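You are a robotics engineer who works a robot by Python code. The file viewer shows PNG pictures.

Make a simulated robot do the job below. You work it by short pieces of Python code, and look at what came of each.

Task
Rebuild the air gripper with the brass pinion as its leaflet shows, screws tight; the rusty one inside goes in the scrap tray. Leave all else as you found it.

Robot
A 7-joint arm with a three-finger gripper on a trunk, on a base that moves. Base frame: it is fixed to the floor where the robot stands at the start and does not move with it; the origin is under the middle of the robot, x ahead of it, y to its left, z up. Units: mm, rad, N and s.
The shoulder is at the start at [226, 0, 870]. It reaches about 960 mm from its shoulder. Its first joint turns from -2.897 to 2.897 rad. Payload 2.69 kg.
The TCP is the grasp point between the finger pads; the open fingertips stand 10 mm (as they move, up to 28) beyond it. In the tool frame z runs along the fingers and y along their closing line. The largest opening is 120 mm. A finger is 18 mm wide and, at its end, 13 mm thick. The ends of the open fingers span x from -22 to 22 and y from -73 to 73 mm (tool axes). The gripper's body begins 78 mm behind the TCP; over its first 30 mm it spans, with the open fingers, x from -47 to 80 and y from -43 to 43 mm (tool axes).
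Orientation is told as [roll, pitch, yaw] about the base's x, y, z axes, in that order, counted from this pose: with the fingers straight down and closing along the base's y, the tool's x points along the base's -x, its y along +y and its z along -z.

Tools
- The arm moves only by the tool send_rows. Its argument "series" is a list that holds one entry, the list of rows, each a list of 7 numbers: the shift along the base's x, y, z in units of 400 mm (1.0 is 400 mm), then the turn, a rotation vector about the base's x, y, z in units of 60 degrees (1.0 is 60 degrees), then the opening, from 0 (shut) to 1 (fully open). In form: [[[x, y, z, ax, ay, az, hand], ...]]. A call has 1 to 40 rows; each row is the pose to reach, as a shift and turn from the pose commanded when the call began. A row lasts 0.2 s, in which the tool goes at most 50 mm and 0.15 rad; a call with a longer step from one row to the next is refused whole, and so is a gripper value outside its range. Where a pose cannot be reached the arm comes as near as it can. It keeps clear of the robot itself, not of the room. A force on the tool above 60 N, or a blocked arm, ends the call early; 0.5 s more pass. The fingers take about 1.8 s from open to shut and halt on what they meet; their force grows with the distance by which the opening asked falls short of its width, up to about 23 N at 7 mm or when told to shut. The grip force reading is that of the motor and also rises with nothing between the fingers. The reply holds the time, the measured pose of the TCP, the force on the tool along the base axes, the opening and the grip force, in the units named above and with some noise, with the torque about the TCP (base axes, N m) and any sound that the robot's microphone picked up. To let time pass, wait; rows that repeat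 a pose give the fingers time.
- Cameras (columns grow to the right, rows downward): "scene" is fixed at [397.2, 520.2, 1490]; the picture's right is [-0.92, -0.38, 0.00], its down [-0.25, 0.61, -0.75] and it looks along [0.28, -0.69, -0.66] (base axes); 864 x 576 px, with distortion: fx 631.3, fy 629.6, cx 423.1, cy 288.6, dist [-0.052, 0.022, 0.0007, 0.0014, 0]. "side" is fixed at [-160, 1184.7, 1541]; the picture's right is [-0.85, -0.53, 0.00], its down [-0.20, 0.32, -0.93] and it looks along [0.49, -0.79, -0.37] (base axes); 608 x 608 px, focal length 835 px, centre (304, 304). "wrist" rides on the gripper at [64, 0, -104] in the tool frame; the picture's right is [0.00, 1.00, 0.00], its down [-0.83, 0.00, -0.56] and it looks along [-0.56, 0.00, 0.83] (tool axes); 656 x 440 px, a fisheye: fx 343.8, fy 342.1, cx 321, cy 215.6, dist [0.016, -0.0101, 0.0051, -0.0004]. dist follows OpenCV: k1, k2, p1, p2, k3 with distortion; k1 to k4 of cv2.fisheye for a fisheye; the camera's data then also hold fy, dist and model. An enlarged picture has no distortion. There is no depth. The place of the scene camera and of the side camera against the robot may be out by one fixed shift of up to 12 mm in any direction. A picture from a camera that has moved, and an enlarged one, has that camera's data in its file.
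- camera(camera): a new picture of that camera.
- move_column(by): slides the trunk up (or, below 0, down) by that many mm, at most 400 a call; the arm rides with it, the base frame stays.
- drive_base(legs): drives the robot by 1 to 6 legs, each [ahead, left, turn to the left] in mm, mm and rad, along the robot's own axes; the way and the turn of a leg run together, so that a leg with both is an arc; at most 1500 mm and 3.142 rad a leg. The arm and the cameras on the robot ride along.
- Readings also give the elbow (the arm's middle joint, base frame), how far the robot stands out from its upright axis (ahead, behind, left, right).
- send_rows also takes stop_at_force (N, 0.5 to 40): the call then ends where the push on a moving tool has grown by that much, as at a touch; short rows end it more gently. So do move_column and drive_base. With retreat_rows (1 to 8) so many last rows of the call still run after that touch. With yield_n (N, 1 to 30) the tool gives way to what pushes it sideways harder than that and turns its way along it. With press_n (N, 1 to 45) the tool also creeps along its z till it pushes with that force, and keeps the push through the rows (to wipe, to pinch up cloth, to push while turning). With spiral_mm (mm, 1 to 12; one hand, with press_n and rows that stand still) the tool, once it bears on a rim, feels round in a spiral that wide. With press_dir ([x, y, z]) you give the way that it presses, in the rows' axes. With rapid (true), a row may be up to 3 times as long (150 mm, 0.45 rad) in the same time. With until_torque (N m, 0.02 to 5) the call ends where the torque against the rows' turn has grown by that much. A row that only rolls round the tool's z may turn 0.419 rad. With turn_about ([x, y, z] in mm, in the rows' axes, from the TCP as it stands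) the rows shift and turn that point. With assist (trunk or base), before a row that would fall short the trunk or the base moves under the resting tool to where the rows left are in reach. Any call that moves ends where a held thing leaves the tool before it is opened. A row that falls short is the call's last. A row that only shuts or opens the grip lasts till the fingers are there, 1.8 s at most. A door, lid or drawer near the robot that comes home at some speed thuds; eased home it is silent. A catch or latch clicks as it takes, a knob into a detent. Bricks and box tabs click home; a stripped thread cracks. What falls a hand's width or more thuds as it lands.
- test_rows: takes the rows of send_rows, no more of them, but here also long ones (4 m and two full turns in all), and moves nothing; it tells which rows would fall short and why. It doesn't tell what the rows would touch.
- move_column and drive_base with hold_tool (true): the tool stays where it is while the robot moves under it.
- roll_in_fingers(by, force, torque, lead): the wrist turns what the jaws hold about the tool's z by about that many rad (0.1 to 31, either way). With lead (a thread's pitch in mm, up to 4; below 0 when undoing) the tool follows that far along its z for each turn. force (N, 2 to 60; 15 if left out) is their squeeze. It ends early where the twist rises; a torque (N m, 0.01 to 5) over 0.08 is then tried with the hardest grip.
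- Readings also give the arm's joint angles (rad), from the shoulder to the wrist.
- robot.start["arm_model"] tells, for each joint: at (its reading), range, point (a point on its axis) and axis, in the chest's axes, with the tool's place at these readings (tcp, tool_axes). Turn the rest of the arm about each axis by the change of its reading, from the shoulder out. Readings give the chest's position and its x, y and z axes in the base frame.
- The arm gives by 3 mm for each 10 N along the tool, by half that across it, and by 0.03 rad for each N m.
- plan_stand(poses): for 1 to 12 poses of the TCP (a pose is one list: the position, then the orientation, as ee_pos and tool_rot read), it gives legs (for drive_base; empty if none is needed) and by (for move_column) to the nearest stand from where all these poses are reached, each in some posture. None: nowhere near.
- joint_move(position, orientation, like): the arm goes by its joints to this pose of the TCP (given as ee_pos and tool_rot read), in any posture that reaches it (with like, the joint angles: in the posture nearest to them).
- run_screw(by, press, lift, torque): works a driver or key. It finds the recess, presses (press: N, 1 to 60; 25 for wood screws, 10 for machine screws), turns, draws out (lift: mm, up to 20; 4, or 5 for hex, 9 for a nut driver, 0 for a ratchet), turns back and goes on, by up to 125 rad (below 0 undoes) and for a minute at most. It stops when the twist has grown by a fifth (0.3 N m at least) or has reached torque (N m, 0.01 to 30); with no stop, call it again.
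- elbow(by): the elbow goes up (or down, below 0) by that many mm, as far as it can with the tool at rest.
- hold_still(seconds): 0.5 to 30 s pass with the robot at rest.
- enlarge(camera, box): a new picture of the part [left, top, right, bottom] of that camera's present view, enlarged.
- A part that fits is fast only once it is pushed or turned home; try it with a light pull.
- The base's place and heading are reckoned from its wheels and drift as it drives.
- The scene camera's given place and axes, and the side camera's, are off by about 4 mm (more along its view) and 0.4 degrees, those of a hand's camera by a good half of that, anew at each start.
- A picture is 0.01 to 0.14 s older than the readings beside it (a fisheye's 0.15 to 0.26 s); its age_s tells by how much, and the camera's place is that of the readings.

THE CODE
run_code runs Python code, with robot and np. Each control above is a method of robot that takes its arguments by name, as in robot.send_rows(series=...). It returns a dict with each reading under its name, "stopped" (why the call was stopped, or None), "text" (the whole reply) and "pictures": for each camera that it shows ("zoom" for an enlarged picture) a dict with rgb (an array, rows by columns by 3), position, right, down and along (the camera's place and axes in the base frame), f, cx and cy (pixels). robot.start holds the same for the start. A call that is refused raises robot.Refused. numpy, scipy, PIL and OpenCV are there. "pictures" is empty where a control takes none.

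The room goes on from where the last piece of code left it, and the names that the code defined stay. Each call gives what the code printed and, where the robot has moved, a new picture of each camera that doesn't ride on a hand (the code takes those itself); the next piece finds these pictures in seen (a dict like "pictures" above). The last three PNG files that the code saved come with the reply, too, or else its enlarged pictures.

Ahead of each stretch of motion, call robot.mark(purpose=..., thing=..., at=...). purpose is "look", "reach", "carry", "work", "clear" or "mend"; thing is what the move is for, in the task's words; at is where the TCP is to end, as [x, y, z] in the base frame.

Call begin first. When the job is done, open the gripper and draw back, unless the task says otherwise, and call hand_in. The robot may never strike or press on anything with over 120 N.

Request:
begin()

```text
The code runs in /workdir/runs/start0.
time_s: 0.0
ee_pos: [380.8, -319.5, 1027.2]
tool_rot: [-0.005, 0.004, 0.0]
force: [-0.5, 0.8, 0.3]
moment: [-0.01, 0.05, -0.01]
gripper_width: 120.1
grip_force: 0.0
joint angles: [0.012, 2.161, 0.923, 1.691, 0.826, 2.011, 1.059]
elbow: [511.7, -32.3, 1087.4]
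trunk travel left (down, up): [-447.0, 166.0]
robot x, y, heading: [-3.2, 0.4, -0.001]
stands out: [590.0, 306.0, 306.0, 401.0]
chest position: [126.8, -0.3, 871.4]
chest axes: [[1.0, 0.0, 0.0], [0.0, 1.0, 0.0], [0.0, 0.0, 1.0]]
at 0 s; pictures: scene, side
```

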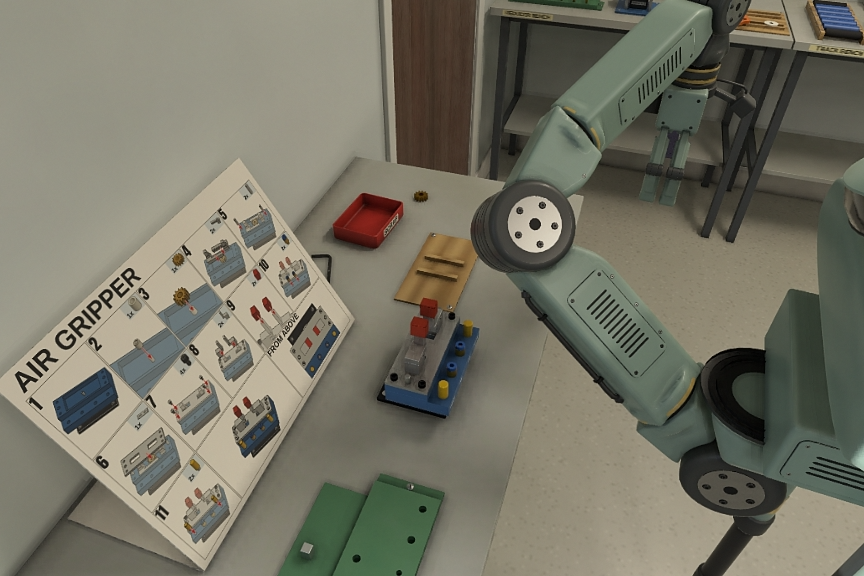

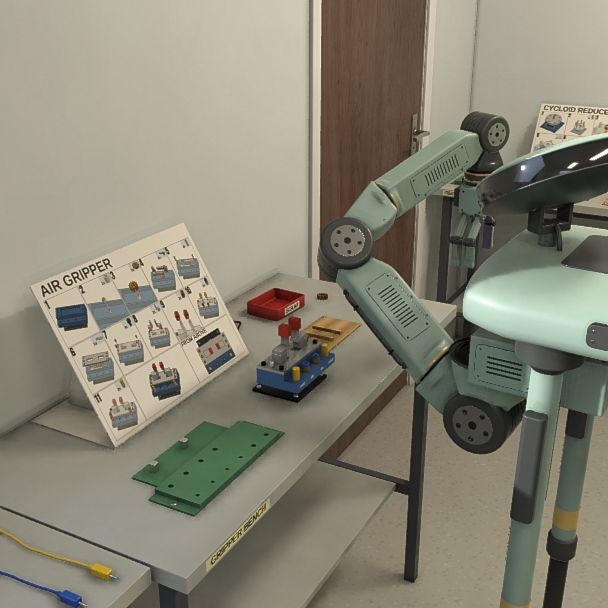

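```python
import cv2
from PIL import Image
print(robot.start.keys())
print(robot.start['arm_model'])
def save(p,name):
    Image.fromarray(np.asarray(p['rgb']).astype(np.uint8)).save(name)
r=robot.enlarge(camera='scene',box=[0,150,360,576]); save(r['pictures']['zoom'],'a.png')
print({k:v for k,v in r['pictures']['zoom'].items() if k!='rgb'}, r['pictures']['zoom']['rgb'].shape)
r=robot.enlarge(camera='scene',box=[360,280,500,430]); save(r['pictures']['zoom'],'b.png')
r=robot.enlarge(camera='side',box=[20,215,260,455]); save(r['pictures']['zoom'],'c.png')
```

```text
dict_keys(['stopped', 'text', 'time_s', 'ee_pos', 'tool_rot', 'force', 'moment', 'gripper_width', 'grip_force', 'joint angles', 'elbow', 'trunk travel left (down, up)', 'robot x, y, heading', 'stands out', 'chest position', 'chest axes', 'pictures', 'arm_model'])
{'at': [0.01274, 2.16002, 0.92398, 1.69175, 0.82572, 2.00992, 1.05854], 'range': [[-2.86234, 2.86234], [-1.15192, 2.16421], [-2.56563, 2.56563], [0.03491, 2.56563], [-2.86234, 2.86234], [-2.00713, 2.00713], [-3.00197, 3.00197]], 'point': [[100.0, 0.0, 100.0], [100.0, 0.0, 0.0], [189.8, -1.1, 60.0], [387.1, -31.8, 217.7], [363.7, -126.2, 288.9], [255.3, -318.7, 394.2], [255.1, -319.1, 324.2]], 'axis': [[0.0, 0.0, -1.0], [-0.0127, -0.9999, 0.0], [0.8313, -0.0106, 0.5557], [0.4358, -0.6082, -0.6634], [-0.4428, -0.7866, 0.4303], [0.8714, -0.4905, 0.0001], [-0.0027, -0.005, -1.0]], 'slides': [False, False, False, False, False, False, False], 'tcp': [254.7, -319.9, 158.8], 'tool_axes': [[-1.0, 0.0005, 0.0027], [0.0005, 1.0, -0.005], [-0.0027, -0.005, -1.0]]}
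{'position': array([ 397.2,  520.2, 1490. ]), 'right': array([-0.9245, -0.3811,  0.    ]), 'down': array([-0.2534,  0.6146, -0.747 ]), 'along': array([ 0.2847, -0.6906, -0.6648]), 'f': 829.5, 'cx': 597.3, 'cy': 187.2, 'age_s': 0.061} (576, 864, 3)
at 0 s; pictures: a.png, b.png, c.png
```

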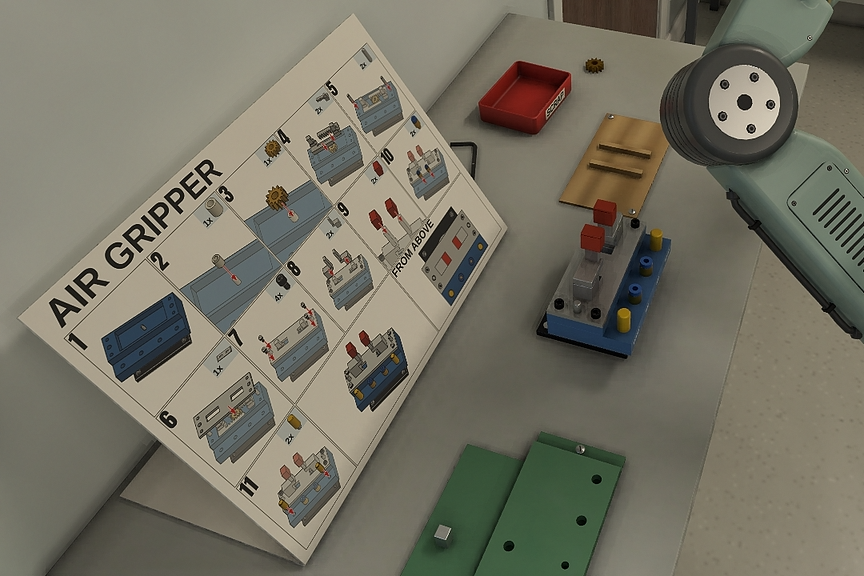

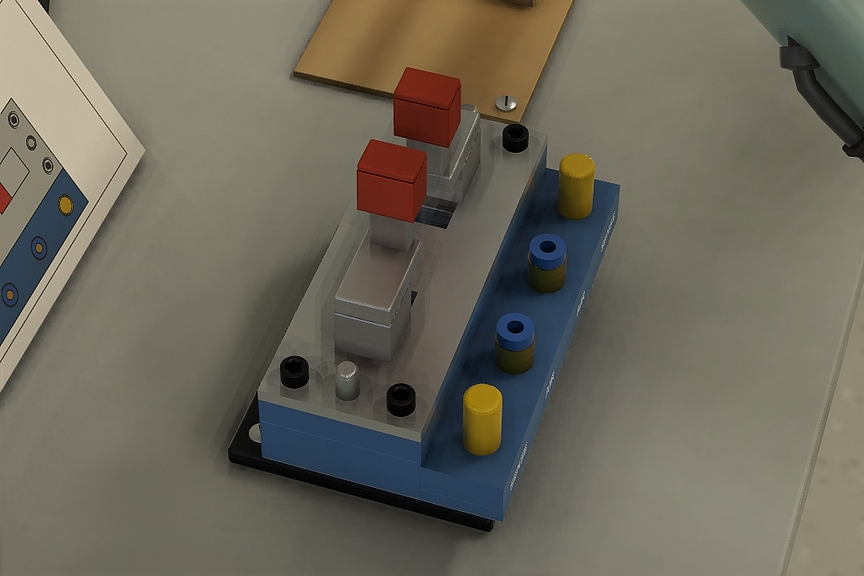

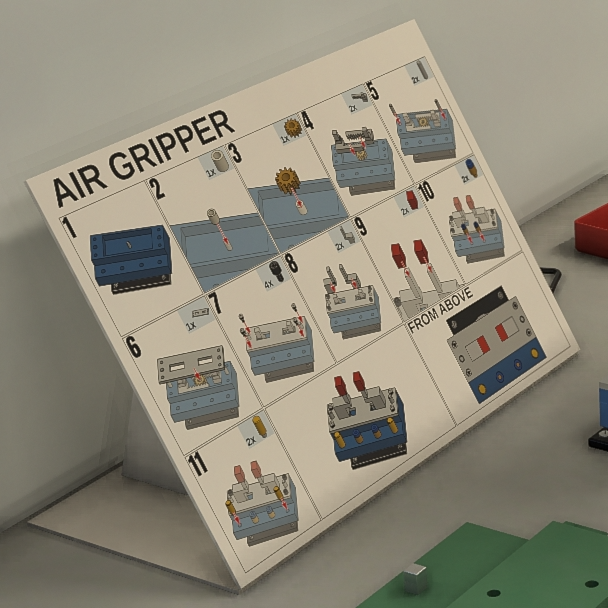

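```python
def zoom(cam,box,name=None):
    r=robot.enlarge(camera=cam,box=box); p=r['pictures']['zoom']
    if name: save(p,name)
    return p
p=zoom('scene',[95,265,239,361],'a.png')
p=zoom('scene',[170,195,314,291],'b.png')
p=zoom('scene',[200,245,344,341],'c.png')
```

```text
at 0 s; pictures: a.png, b.png, c.png
```

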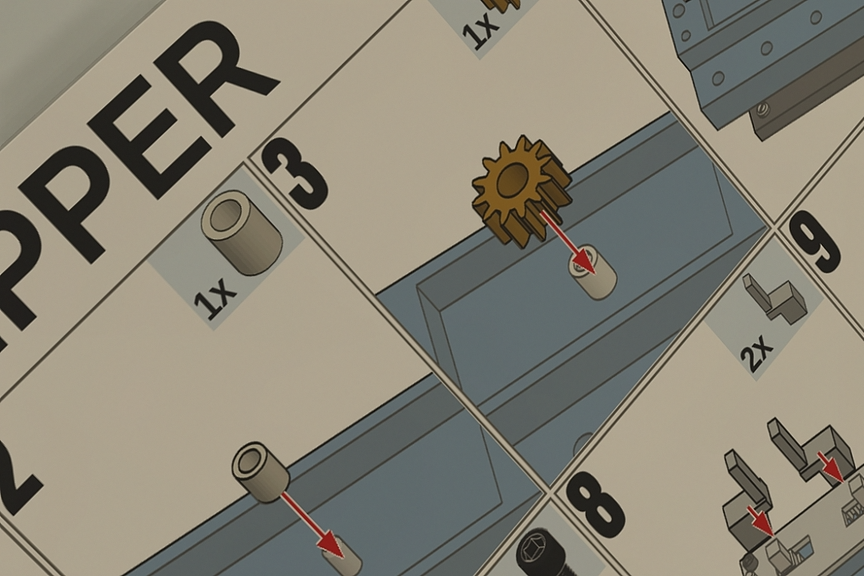

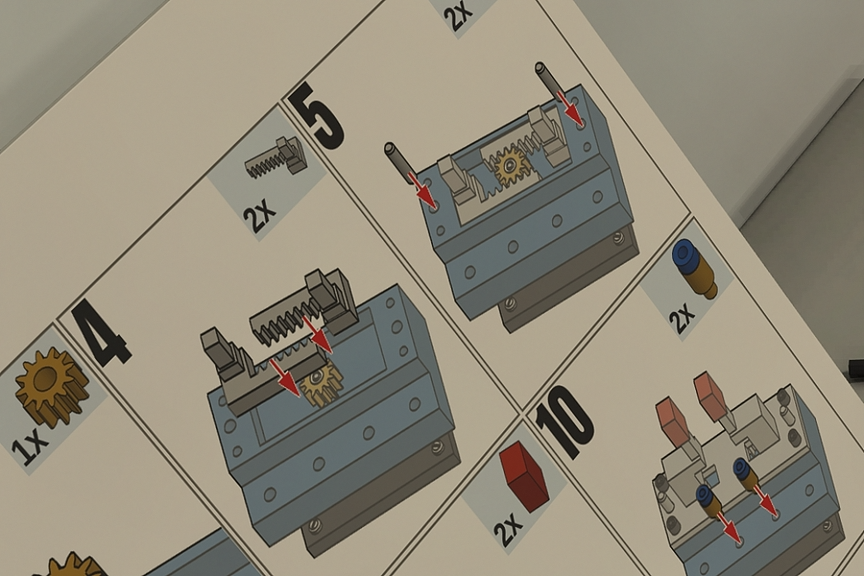

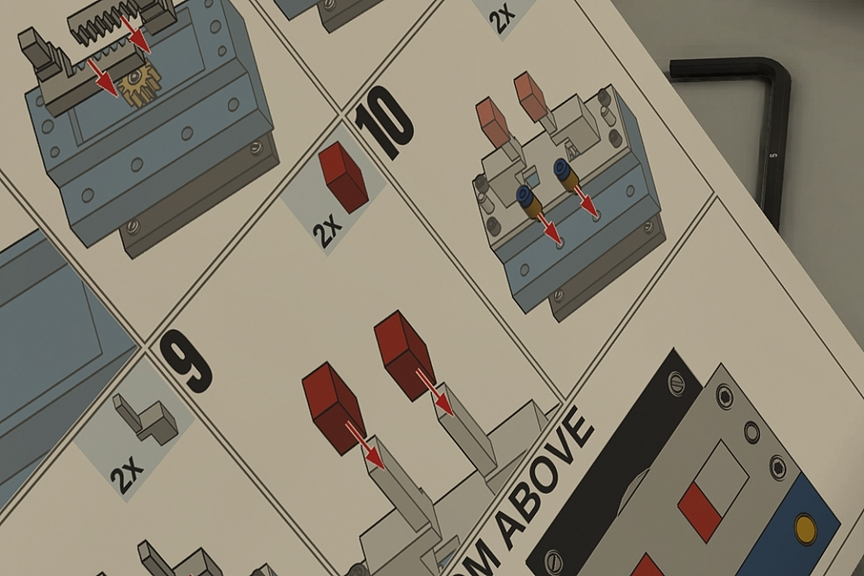

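```python
def K(p): return np.array([[p['f'],0,p['cx']],[0,p.get('fy',p['f']),p['cy']],[0,0,1.]])
K0=np.array([[829.5,0,597.3],[0,829.5,187.2],[0,0,1]])
src=np.float32([[19,317],[355,14],[508,231],[305,564]])
W,H=2400,1700
Hm=cv2.getPerspectiveTransform(src,np.float32([[0,0],[W,0],[W,H],[0,H]]))
acc=np.zeros((H,W,3));wt=np.zeros((H,W))
for y in range(150,570,80):
    for x in range(0,360,120):
        b=[x,min(y,480),x+144,min(y,480)+96]
        p=zoom('scene',b)
        M=Hm@K0@np.linalg.inv(K(p))
        im=cv2.warpPerspective(np.asarray(p['rgb']).astype(np.float32),M,(W,H))
        m=np.zeros(p['rgb'].shape[:2],np.float32);m[4:-4,4:-4]=1
        m=cv2.warpPerspective(m,M,(W,H))
        acc+=im*m[...,None];wt+=m
leaf=(acc/np.maximum(wt,1e-3)[...,None]).clip(0,255).astype(np.uint8)
Image.fromarray(leaf[150:1200,0:1500]).save('a.png')
Image.fromarray(leaf[150:1200,1300:]).save('b.png')
Image.fromarray(leaf[1100:,:]).save('c.png')
```

```text
at 0 s; pictures: a.png, b.png
```

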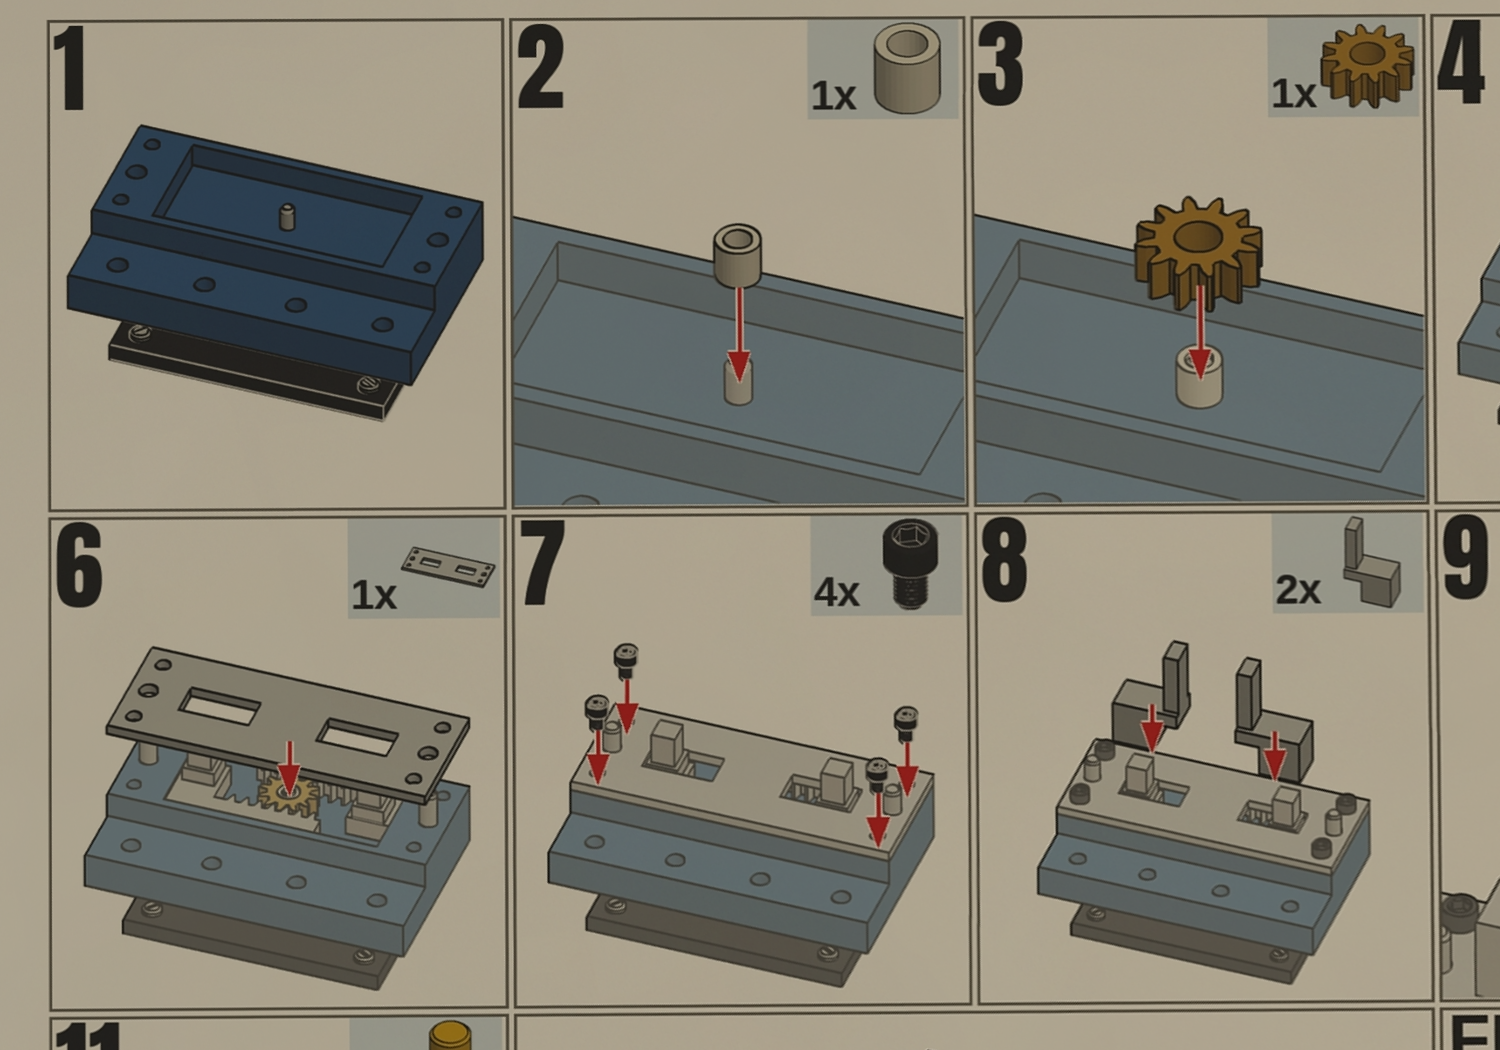

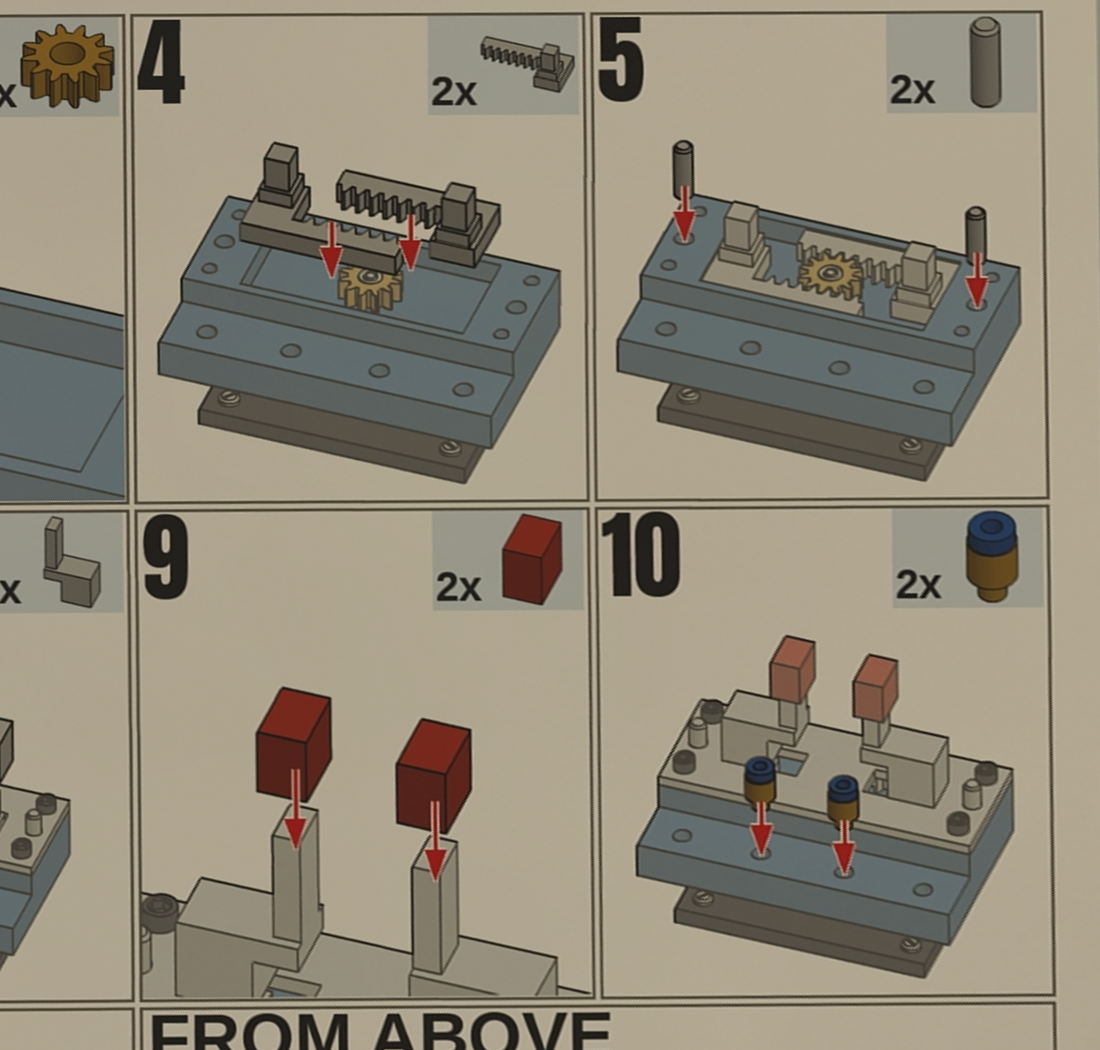

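View /workdir/runs/start0/c.png

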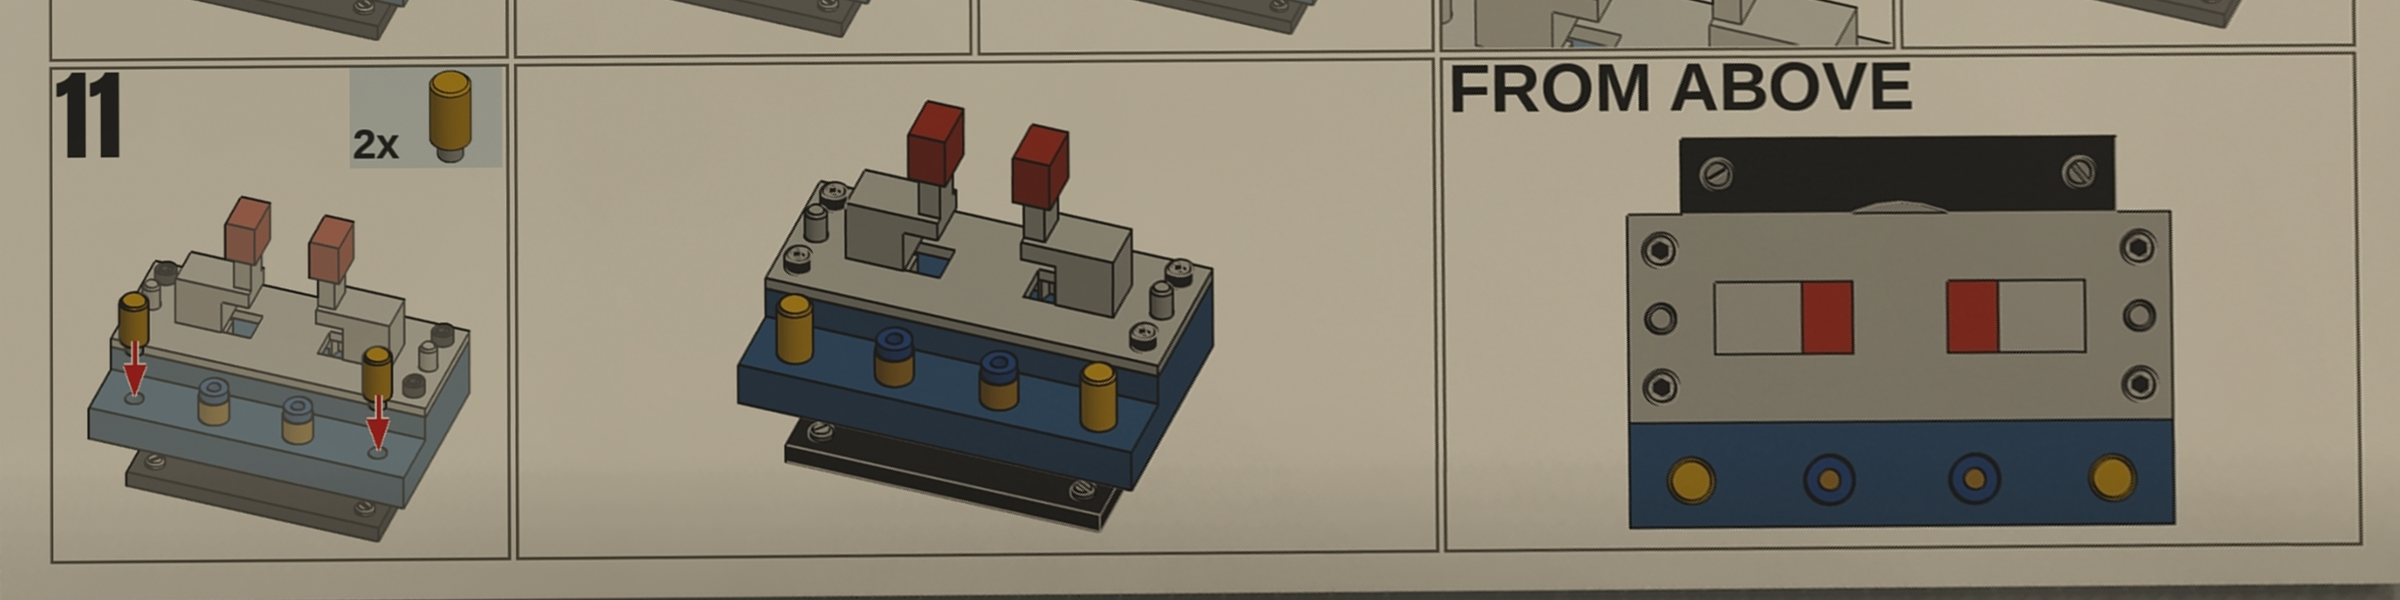

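```python
p=zoom('scene',[300,170,480,290],'a.png')
p=zoom('scene',[270,456,450,576],'b.png')
p=zoom('side',[120,380,300,560],'d.png')
```

```text
at 0 s; pictures: a.png, b.png, d.png
```

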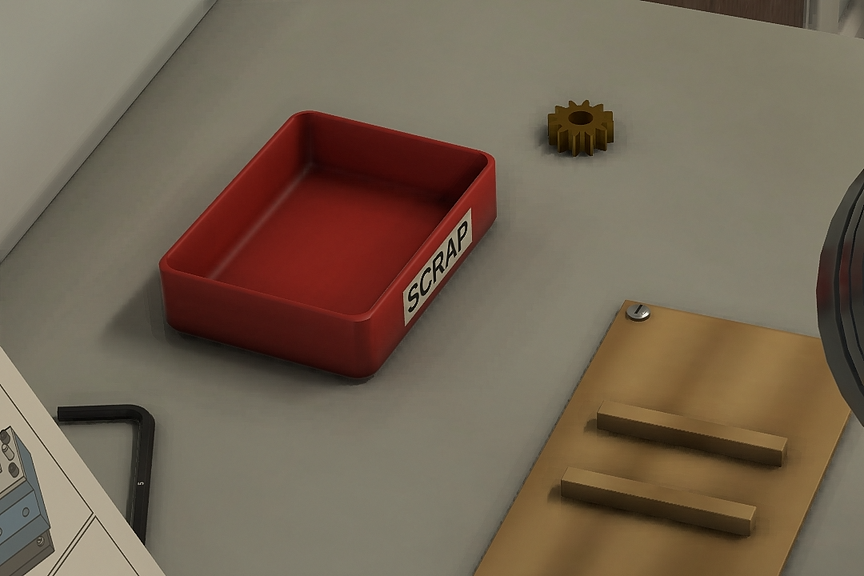

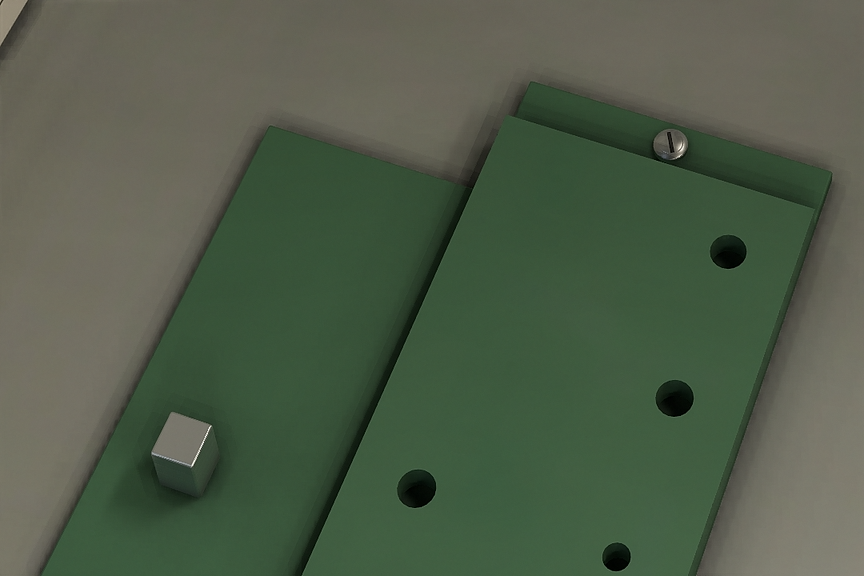

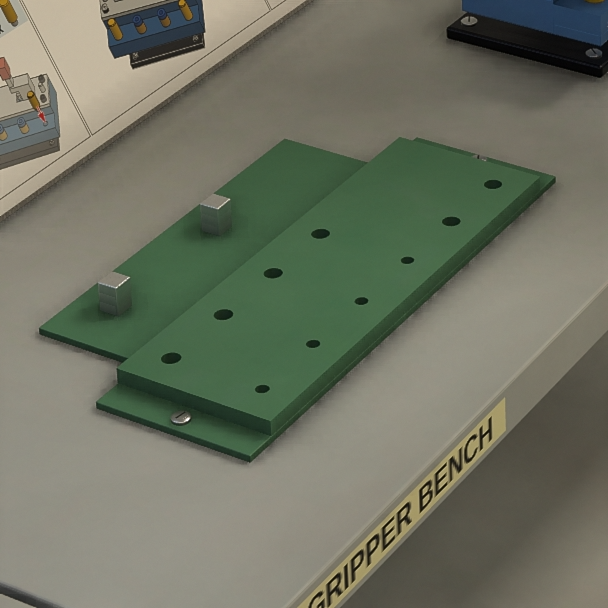

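```python
p=zoom('side',[220,270,370,420],'a.png')
r=robot.camera(camera='wrist'); p=r['pictures']['wrist']; save(p,'b.png'); print({k:v for k,v in p.items() if k!='rgb'})
p=zoom('scene',[480,0,864,256],'d.png')
for c in ['scene','side']:
    print({k:v for k,v in robot.start['pictures'][c].items() if k!='rgb'})
```

```text
{'position': array([ 317.7, -320.3, 1132.4]), 'right': array([-0.0033,  1.    , -0.0049]), 'down': array([0.8334, 0.0055, 0.5526]), 'along': array([ 0.5526, -0.0022, -0.8335]), 'f': 343.8, 'cx': 321.0, 'cy': 215.6, 'fy': 342.1, 'dist': array([ 0.016 , -0.0101,  0.0051, -0.0004]), 'model': 'fisheye', 'age_s': 0.213}
{'position': array([ 397.2,  520.2, 1490. ]), 'right': array([-0.9245, -0.3811,  0.    ]), 'down': array([-0.2534,  0.6146, -0.747 ]), 'along': array([ 0.2847, -0.6906, -0.6648]), 'f': 631.3, 'cx': 423.1, 'cy': 288.6, 'fy': 629.6, 'dist': array([-0.052 ,  0.022 ,  0.0007,  0.0014,  0.    ]), 'model': 'radial', 'age_s': 0.061}
{'position': array([-160. , 1184.7, 1541. ]), 'right': array([-0.8485, -0.5291,  0.    ]), 'down': array([-0.1965,  0.315 , -0.9285]), 'along': array([ 0.4913, -0.7879, -0.3713]), 'f': 835.2, 'cx': 304.0, 'cy': 304.0, 'age_s': 0.077}
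at 0 s; pictures: a.png, b.png, d.png
```

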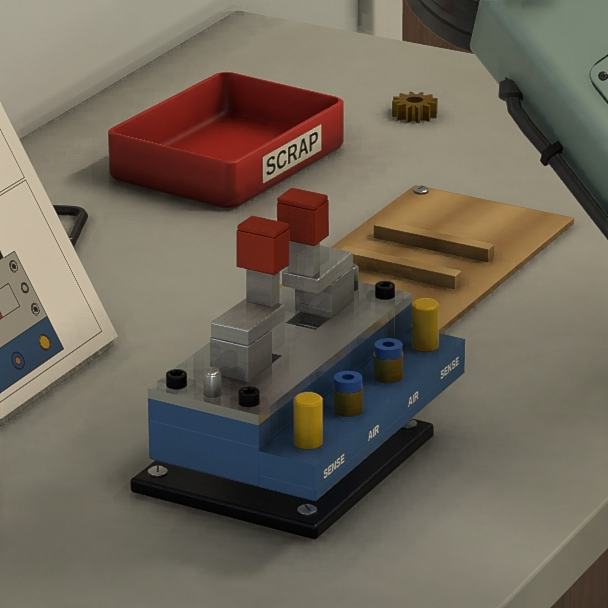

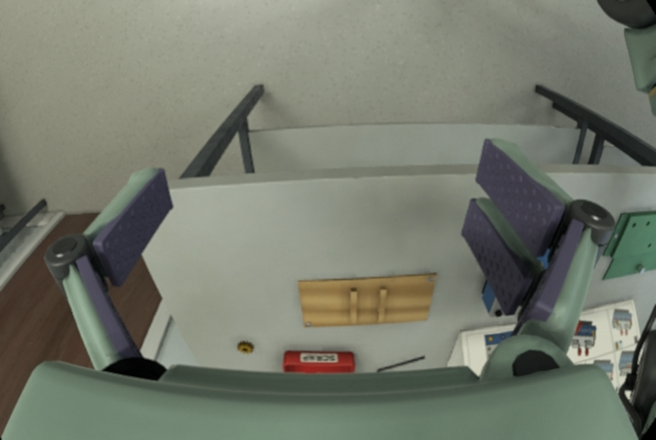

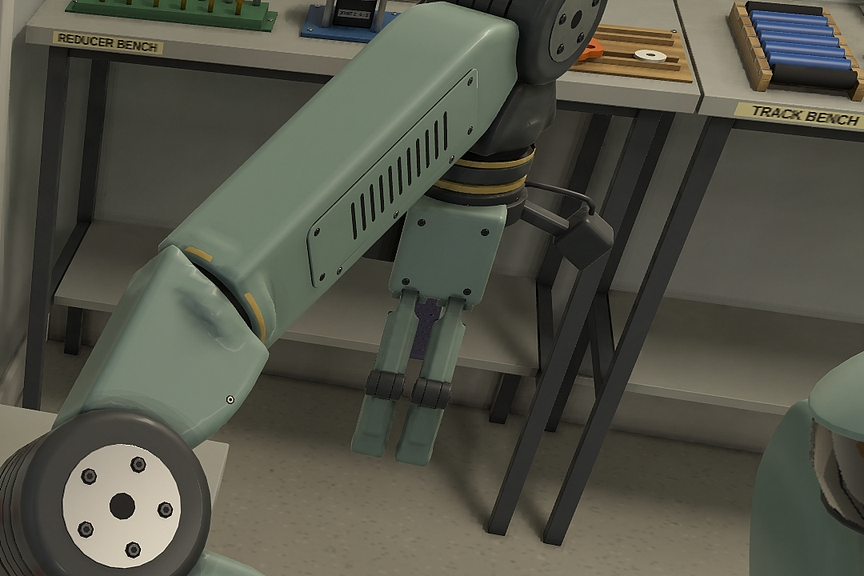

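```python
from scipy.spatial.transform import Rotation as Rot
from scipy.optimize import least_squares
def meta(p): return {k:v for k,v in p.items() if k!='rgb'}
def Rc(p): return np.array([p['right'],p['down'],p['along']],float)
def ray(p,uv):
    uv=np.array(uv,float).reshape(1,1,2)
    m=p.get('model')
    if m=='fisheye':
        n=cv2.fisheye.undistortPoints(uv,K(p),np.array(p['dist'],float)).ravel()
    elif m=='radial':
        n=cv2.undistortPoints(uv,K(p),np.array(p['dist'],float)).ravel()
    else:
        n=np.array([(uv.ravel()[0]-p['cx'])/p['f'],(uv.ravel()[1]-p['cy'])/p.get('fy',p['f'])])
    d=Rc(p).T@np.array([n[0],n[1],1.]); return np.array(p['position'],float),d/np.linalg.norm(d)
def proj(p,X):
    X=np.array(X,float).reshape(-1,3); c=(X-p['position'])@Rc(p).T
    m=p.get('model')
    if m=='fisheye':
        u=cv2.fisheye.projectPoints(c.reshape(-1,1,3),np.zeros(3),np.zeros(3),K(p),np.array(p['dist'],float))[0].reshape(-1,2)
    elif m=='radial':
        u=cv2.projectPoints(c,np.zeros(3),np.zeros(3),K(p),np.array(p['dist'],float))[0].reshape(-1,2)
    else:
        u=np.c_[c[:,0]/c[:,2]*p['f']+p['cx'],c[:,1]/c[:,2]*p.get('fy',p['f'])+p['cy']]
    return u.squeeze()
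def onz(p,uv,z):
    o,d=ray(p,uv); return o+d*(z-o[2])/d[2]
def tri(*obs):
    A=np.zeros((3,3));b=np.zeros(3);L=[]
    for p,uv in obs:
        o,d=ray(p,uv);M=np.eye(3)-np.outer(d,d);A+=M;b+=M@o;L.append((o,M))
    X=np.linalg.solve(A,b); return X.round(1),[round(float(np.linalg.norm(M@(X-o))),1) for o,M in L]
w0=p=robot.camera(camera='wrist')['pictures']['wrist']
wz1=zoom('wrist',[220,260,460,420],'a.png'); print(meta(wz1))
wz2=zoom('wrist',[430,120,656,360],'b.png'); print(meta(wz2))
wz3=zoom('wrist',[20,140,260,380],'d.png'); print(meta(wz3))
```

```text
{'position': array([ 317.7, -320.3, 1132.4]), 'right': array([-0.0033,  1.    , -0.0049]), 'down': array([0.8334, 0.0055, 0.5526]), 'along': array([ 0.5526, -0.0022, -0.8335]), 'f': 788.2, 'cx': 271.0, 'cy': -8.1, 'age_s': 0.213}
{'position': array([ 317.7, -320.3, 1132.4]), 'right': array([-0.0033,  1.    , -0.0049]), 'down': array([0.8334, 0.0055, 0.5526]), 'along': array([ 0.5526, -0.0022, -0.8335]), 'f': 516.3, 'cx': -169.5, 'cy': 260.6, 'age_s': 0.213}
{'position': array([ 317.7, -320.3, 1132.4]), 'right': array([-0.0033,  1.    , -0.0049]), 'down': array([0.8334, 0.0055, 0.5526]), 'along': array([ 0.5526, -0.0022, -0.8335]), 'f': 570.0, 'cx': 758.5, 'cy': 206.6, 'age_s': 0.213}
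at 0 s; pictures: a.png, b.png, d.png
```

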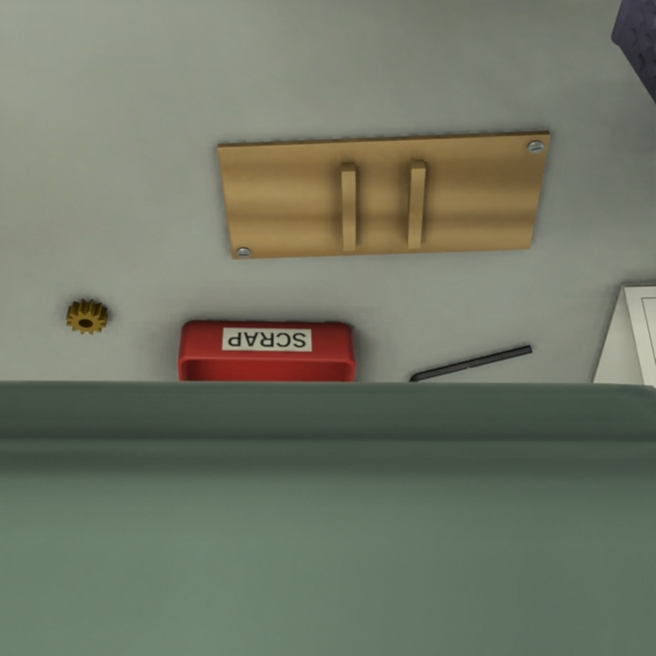

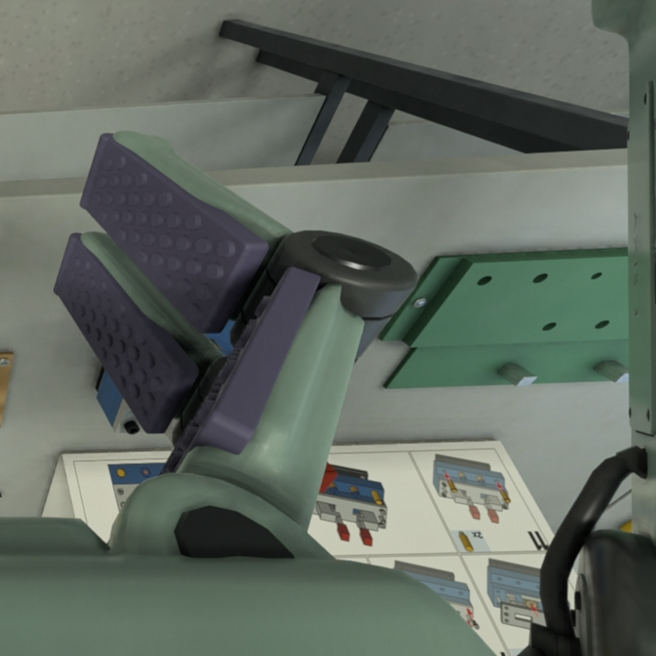

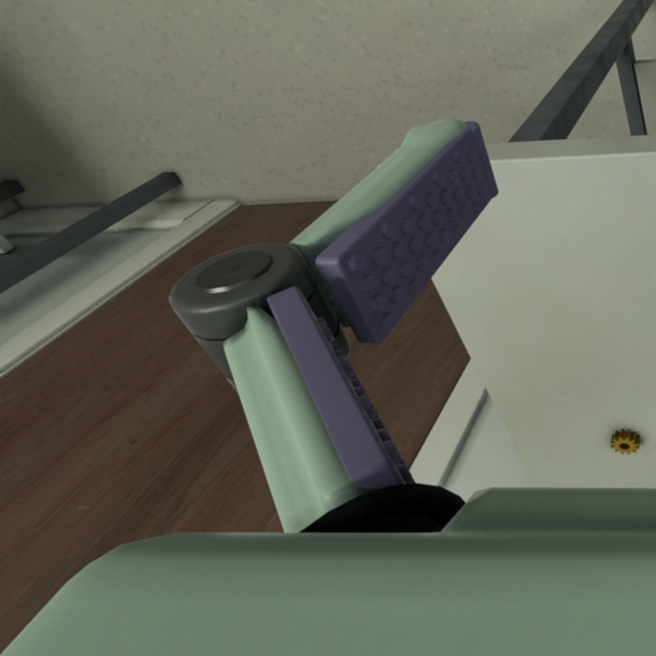

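```python
sA=zoom('scene',[360,280,500,430]); dA=zoom('side',[220,270,370,420]); sB=zoom('scene',[300,170,480,290])
sC=zoom('scene',[270,456,450,576]); dC=zoom('side',[120,380,300,560])
print('screw far-left(+x,+y)',tri((sA,(294,366)),(dA,(176,375))))
print('screw near-left(-x,+y)',tri((sA,(401,394)),(dA,(249,392))))
print('screw near-right(-x,-y)',tri((sA,(515,132)),(dA,(385,286))))
print('dowel +y top',tri((sA,(346,369)),(dA,(212,372))))
print('yellow +y top',tri((sA,(483,397)),(dA,(308,399))))
print('yellow -y top',tri((sA,(577,164)),(dA,(426,304))))
print('fit +y top',tri((sA,(515,326)),(dA,(348,377))))
print('fit -y top',tri((sA,(547,246)),(dA,(388,344))))
print('cap +y top',tri((sA,(393,159)),(dA,(263,224))))
print('cap -y top',tri((sA,(428,86)),(dA,(303,196))))
print('cover corner +x+y',tri((sA,(258,390)),(dA,(149,390))))
print('cover corner -x+y',tri((sA,(421,433)),(dA,(260,416))))
print('cover corner -x-y',tri((sA,(548,133)),(dA,(411,293))))
print('blue step corner -x+y',tri((sA,(504,490)),(dA,(319,465))))
print('blue step corner -x-y',tri((sA,(620,185)),(dA,(465,337))))
print('pinion',tri((sB,(581,118)),(dA,(415,99))),tri((sB,(581,118)),(dA,(415,99)),(wz1,(86,323))))
print('wood screw',tri((sB,(638,311)),(dA,(421,189))),tri((sB,(638,311)),(dA,(421,189)),(wz1,(244,252))))
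print('wood screw2',tri((sA,(506,102)),(wz1,(535,147))))
print('wood corner',tri((sB,(625,300)),(dA,(416,186))),tri((sB,(625,300)),(dA,(416,186)),(wz1,(233,258))))
print('post1',tri((sC,(182,439)),(dC,(215,200))))
print('hole',tri((sC,(728,251)),(dC,(493,184))),tri((sC,(674,398)),(dC,(451,221))),tri((sC,(616,556)),(dC,(407,260))),tri((sC,(417,488)),(dC,(320,233))))
print('green mat corner',tri((sC,(270,126)),(dC,(287,139))))
print('tray corners',tri((sB,(163,266)),(dA,(110,131))),tri((sB,(366,319)),(dA,(235,163))),tri((sB,(492,157)),(dA,(342,98))),tri((sB,(303,113)),(dA,(224,73))))
```

```text
screw far-left(+x,+y) (array([633.6,  49.1, 872.6]), [2.0, 2.0])
screw near-left(-x,+y) (array([595.8,  46.8, 873. ]), [1.8, 1.8])
screw near-right(-x,-y) (array([604.2, -83.9, 873. ]), [1.5, 1.5])
dowel +y top (array([614.8,  48.1, 878.5]), [1.7, 1.7])
yellow +y top (array([570.6,  37.1, 872.1]), [1.9, 1.9])
yellow -y top (array([577.7, -77.4, 872.5]), [1.4, 1.4])
fit +y top (array([ 5.73e+02, -3.00e-01,  8.67e+02]), [1.7, 1.7])
fit -y top (array([575.5, -39.4, 867.3]), [1.6, 1.6])
cap +y top (array([616.3,   3.4, 934.4]), [1.6, 1.6])
cap -y top (array([618.7, -33.6, 934.4]), [1.4, 1.4])
cover corner +x+y (array([642.7,  58.2, 866.4]), [1.7, 1.7])
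cover corner -x+y (array([585.2,  54.7, 867. ]), [1.5, 1.5])
cover corner -x-y (array([594.3, -92. , 868.7]), [1.8, 1.8])
blue step corner -x+y (array([555.8,  53. , 849.8]), [1.0, 1.0])
blue step corner -x-y (array([565.1, -92.9, 852.2]), [1.3, 1.3])
pinion (array([ 795. , -432.1,  815.7]), [1.0, 1.0]) (array([ 801.6, -445.1,  809.2]), [2.8, 1.8, 1.8])
wood screw (array([ 728.4, -327.3,  809.6]), [1.1, 1.1]) (array([ 733.2, -336.9,  804.2]), [2.5, 1.7, 1.4])
wood screw2 (array([ 637.8, -169.6,  804.7]), [2.0, 2.0])
wood corner (array([ 737.1, -336.2,  806.3]), [1.0, 1.0]) (array([ 741.3, -344.2,  802.1]), [2.3, 1.3, 1.7])
post1 (array([640.1, 272.4, 821.9]), [2.5, 2.5])
hole (array([542. , 176.2, 813.7]), [2.1, 2.1]) (array([539.6, 215.9, 813.6]), [2.2, 2.2]) (array([537.3, 255.3, 813.2]), [2.3, 2.3]) (array([586.5, 258.8, 813.8]), [2.5, 2.5])
green mat corner (array([666.8, 184.4, 805.1]), [1.7, 1.7])
tray corners (array([ 888.4, -253.6,  835.6]), [1.5, 1.5]) (array([ 806.6, -256.7,  832.7]), [0.9, 0.9]) (array([ 804. , -364.4,  836.6]), [0.9, 0.9]) (array([ 886.7, -366.1,  835. ]), [1.2, 1.2])
at 0 s; pictures: 038_zoom.png, 039_zoom.png, 040_zoom.png
```

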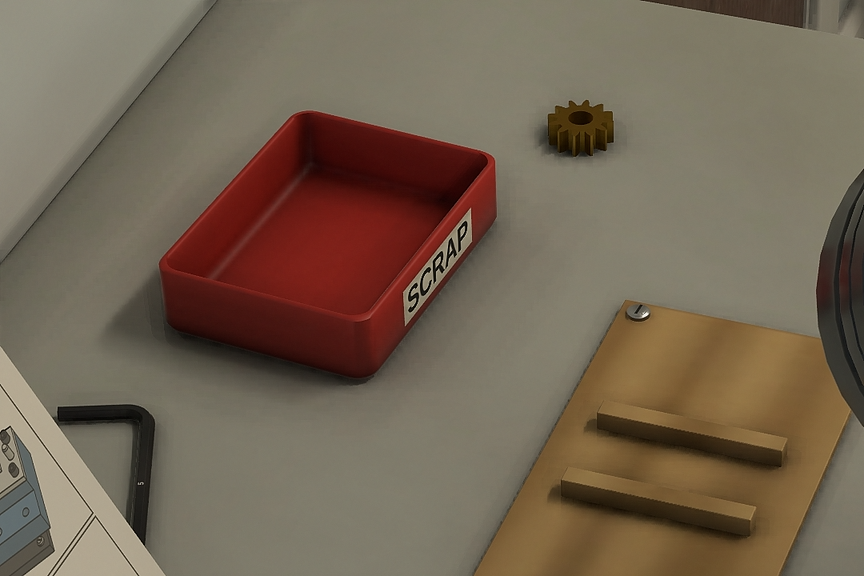

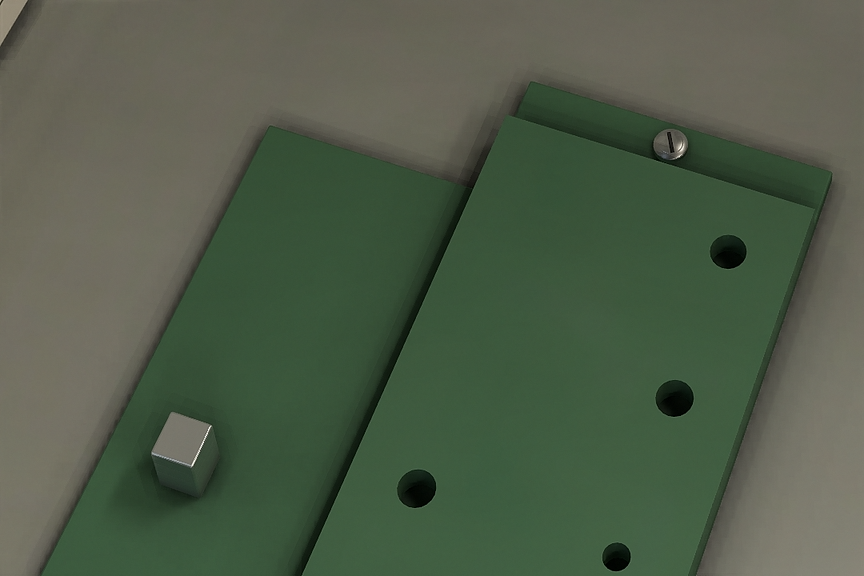

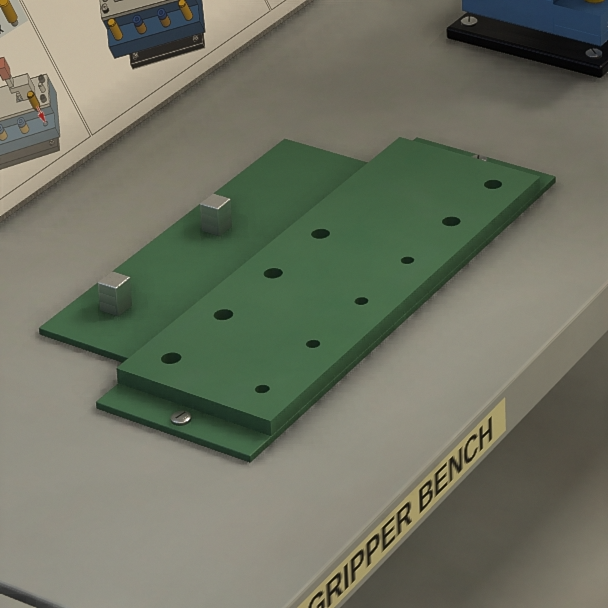

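```python
r=robot.camera(camera='wrist'); print(r['text'])
dL=zoom('side',[20,215,260,455]); sL=zoom('scene',[0,150,360,576])
print('leaflet TL',tri((sL,(19,317)),(dL,(25,180))),'TR',tri((sL,(355,14)),(dL,(414,19))),'BR',tri((sL,(508,231)),(dL,(579,353))),'BL',tri((sL,(305,564)),(dL,(241,588))))
S0=robot.start['pictures']['scene']; D0=robot.start['pictures']['side']
for uv in [(583,196),(540,360),(485,575),(356,157)]: print('table',onz(S0,uv,800).round())
for uv in [(187,580),(457,305),(280,272)]: print('table side',onz(D0,uv,800).round())
print('key',[onz(sB,uv,802.5).round(1) for uv in [(58,413),(130,411),(147,425),(143,483),(139,540)]],[onz(wz1,uv,802.5).round(1) for uv in [(531,349),(470,366),(415,378)]])
print('holes',[onz(dC,uv,813.6).round(1) for uv in [(493,184),(451,221),(407,260),(361,301),(313,343),(262,389),(320,233),(273,273),(223,314),(171,358)]])
print('posts',[onz(dC,uv,821.9).round(1) for uv in [(215,200),(114,279)]])
print('rails',tri((sB,(603,402)),(dA,(378,226))),tri((sB,(787,439)),(dA,(493,246))),tri((sB,(755,507)),(dA,(461,272))))
am=robot.start['arm_model']; q0=np.array(am['at']); PT=np.array(am['point']); AX=np.array(am['axis']); AX/=np.linalg.norm(AX,axis=1)[:,None]; RNG=np.array(am['range'])
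def fk(q,chest=np.array([126.8,-0.3,871.4])):
    R=np.eye(3);t=np.zeros(3);pts=[]
    for i in range(7):
        pts.append(R@PT[i]+t+chest)
        Ri=Rot.from_rotvec(AX[i]*(q[i]-q0[i])).as_matrix(); ti=PT[i]-Ri@PT[i]
        t=R@ti+t; R=R@Ri
    return R@np.array(am['tcp'])+t+chest, R@np.array(am['tool_axes']).T, np.array(pts)
R0=np.diag([-1.,1,-1])
def Rt(rpy): return Rot.from_euler('xyz',rpy).as_matrix()@R0
def rpy_of(R): return Rot.from_matrix(R@R0).as_euler('xyz')
print(fk(q0))
```

```text
taken
leaflet TL (array([ 886.7,  341.7, 1063.3]), [3.1, 3.1]) TR (array([ 900.8,  -62.7, 1069.8]), [2.3, 2.3]) BR (array([757.4, -75.3, 808.5]), [2.1, 2.1]) BL (array([736.6, 333.1, 806.7]), [2.7, 2.7])
table [ 506. -573.  800.]
table [ 475. -116.  800.]
table [450. 215. 800.]
table [ 990. -537.  800.]
table side [436. 518. 800.]
table side [ 508. -575.  800.]
table side [ 995. -547.  800.]
key [array([ 904.2, -199.1,  802.5]), array([ 880.4, -210.2,  802.5]), array([ 870.8, -205.3,  802.5]), array([ 856.3, -175.9,  802.5]), array([ 842.6, -148.2,  802.5])] [array([ 841.9, -134. ,  802.5]), array([ 863.6, -174.6,  802.5]), array([ 879.7, -213.1,  802.5])]
holes [array([543.3, 178. , 813.6]), array([541. , 217.7, 813.6]), array([538.5, 257.6, 813.6]), array([535.9, 297.5, 813.6]), array([533.7, 336.5, 813.6]), array([530.8, 376.8, 813.6]), array([588.4, 260.3, 813.6]), array([585.5, 300.3, 813.6]), array([583.4, 339.8, 813.6]), array([580.6, 379.7, 813.6])]
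posts [array([642. , 273.9, 821.9]), array([636.6, 353.6, 821.9])]
rails (array([ 719.8, -268.9,  810.8]), [2.3, 2.3]) (array([ 649.4, -270.6,  814.3]), [1.7, 1.7]) (array([ 647.2, -232. ,  814.1]), [1.4, 1.4])
(array([ 381.5, -320.2, 1030.2]), array([[-1.0e+00,  5.0e-04, -2.7e-03],
       [ 5.0e-04,  1.0e+00, -5.0e-03],
       [ 2.7e-03, -5.0e-03, -1.0e+00]]), array([[ 2.2680e+02, -3.0000e-01,  9.7140e+02],
       [ 2.2680e+02, -3.0000e-01,  8.7140e+02],
       [ 3.1660e+02, -1.4000e+00,  9.3140e+02],
       [ 5.1390e+02, -3.2100e+01,  1.0891e+03],
       [ 4.9050e+02, -1.2650e+02,  1.1603e+03],
       [ 3.8210e+02, -3.1900e+02,  1.2656e+03],
       [ 3.8190e+02, -3.1940e+02,  1.1956e+03]]))
at 0 s; pictures: 042_zoom.png, 043_zoom.png
```

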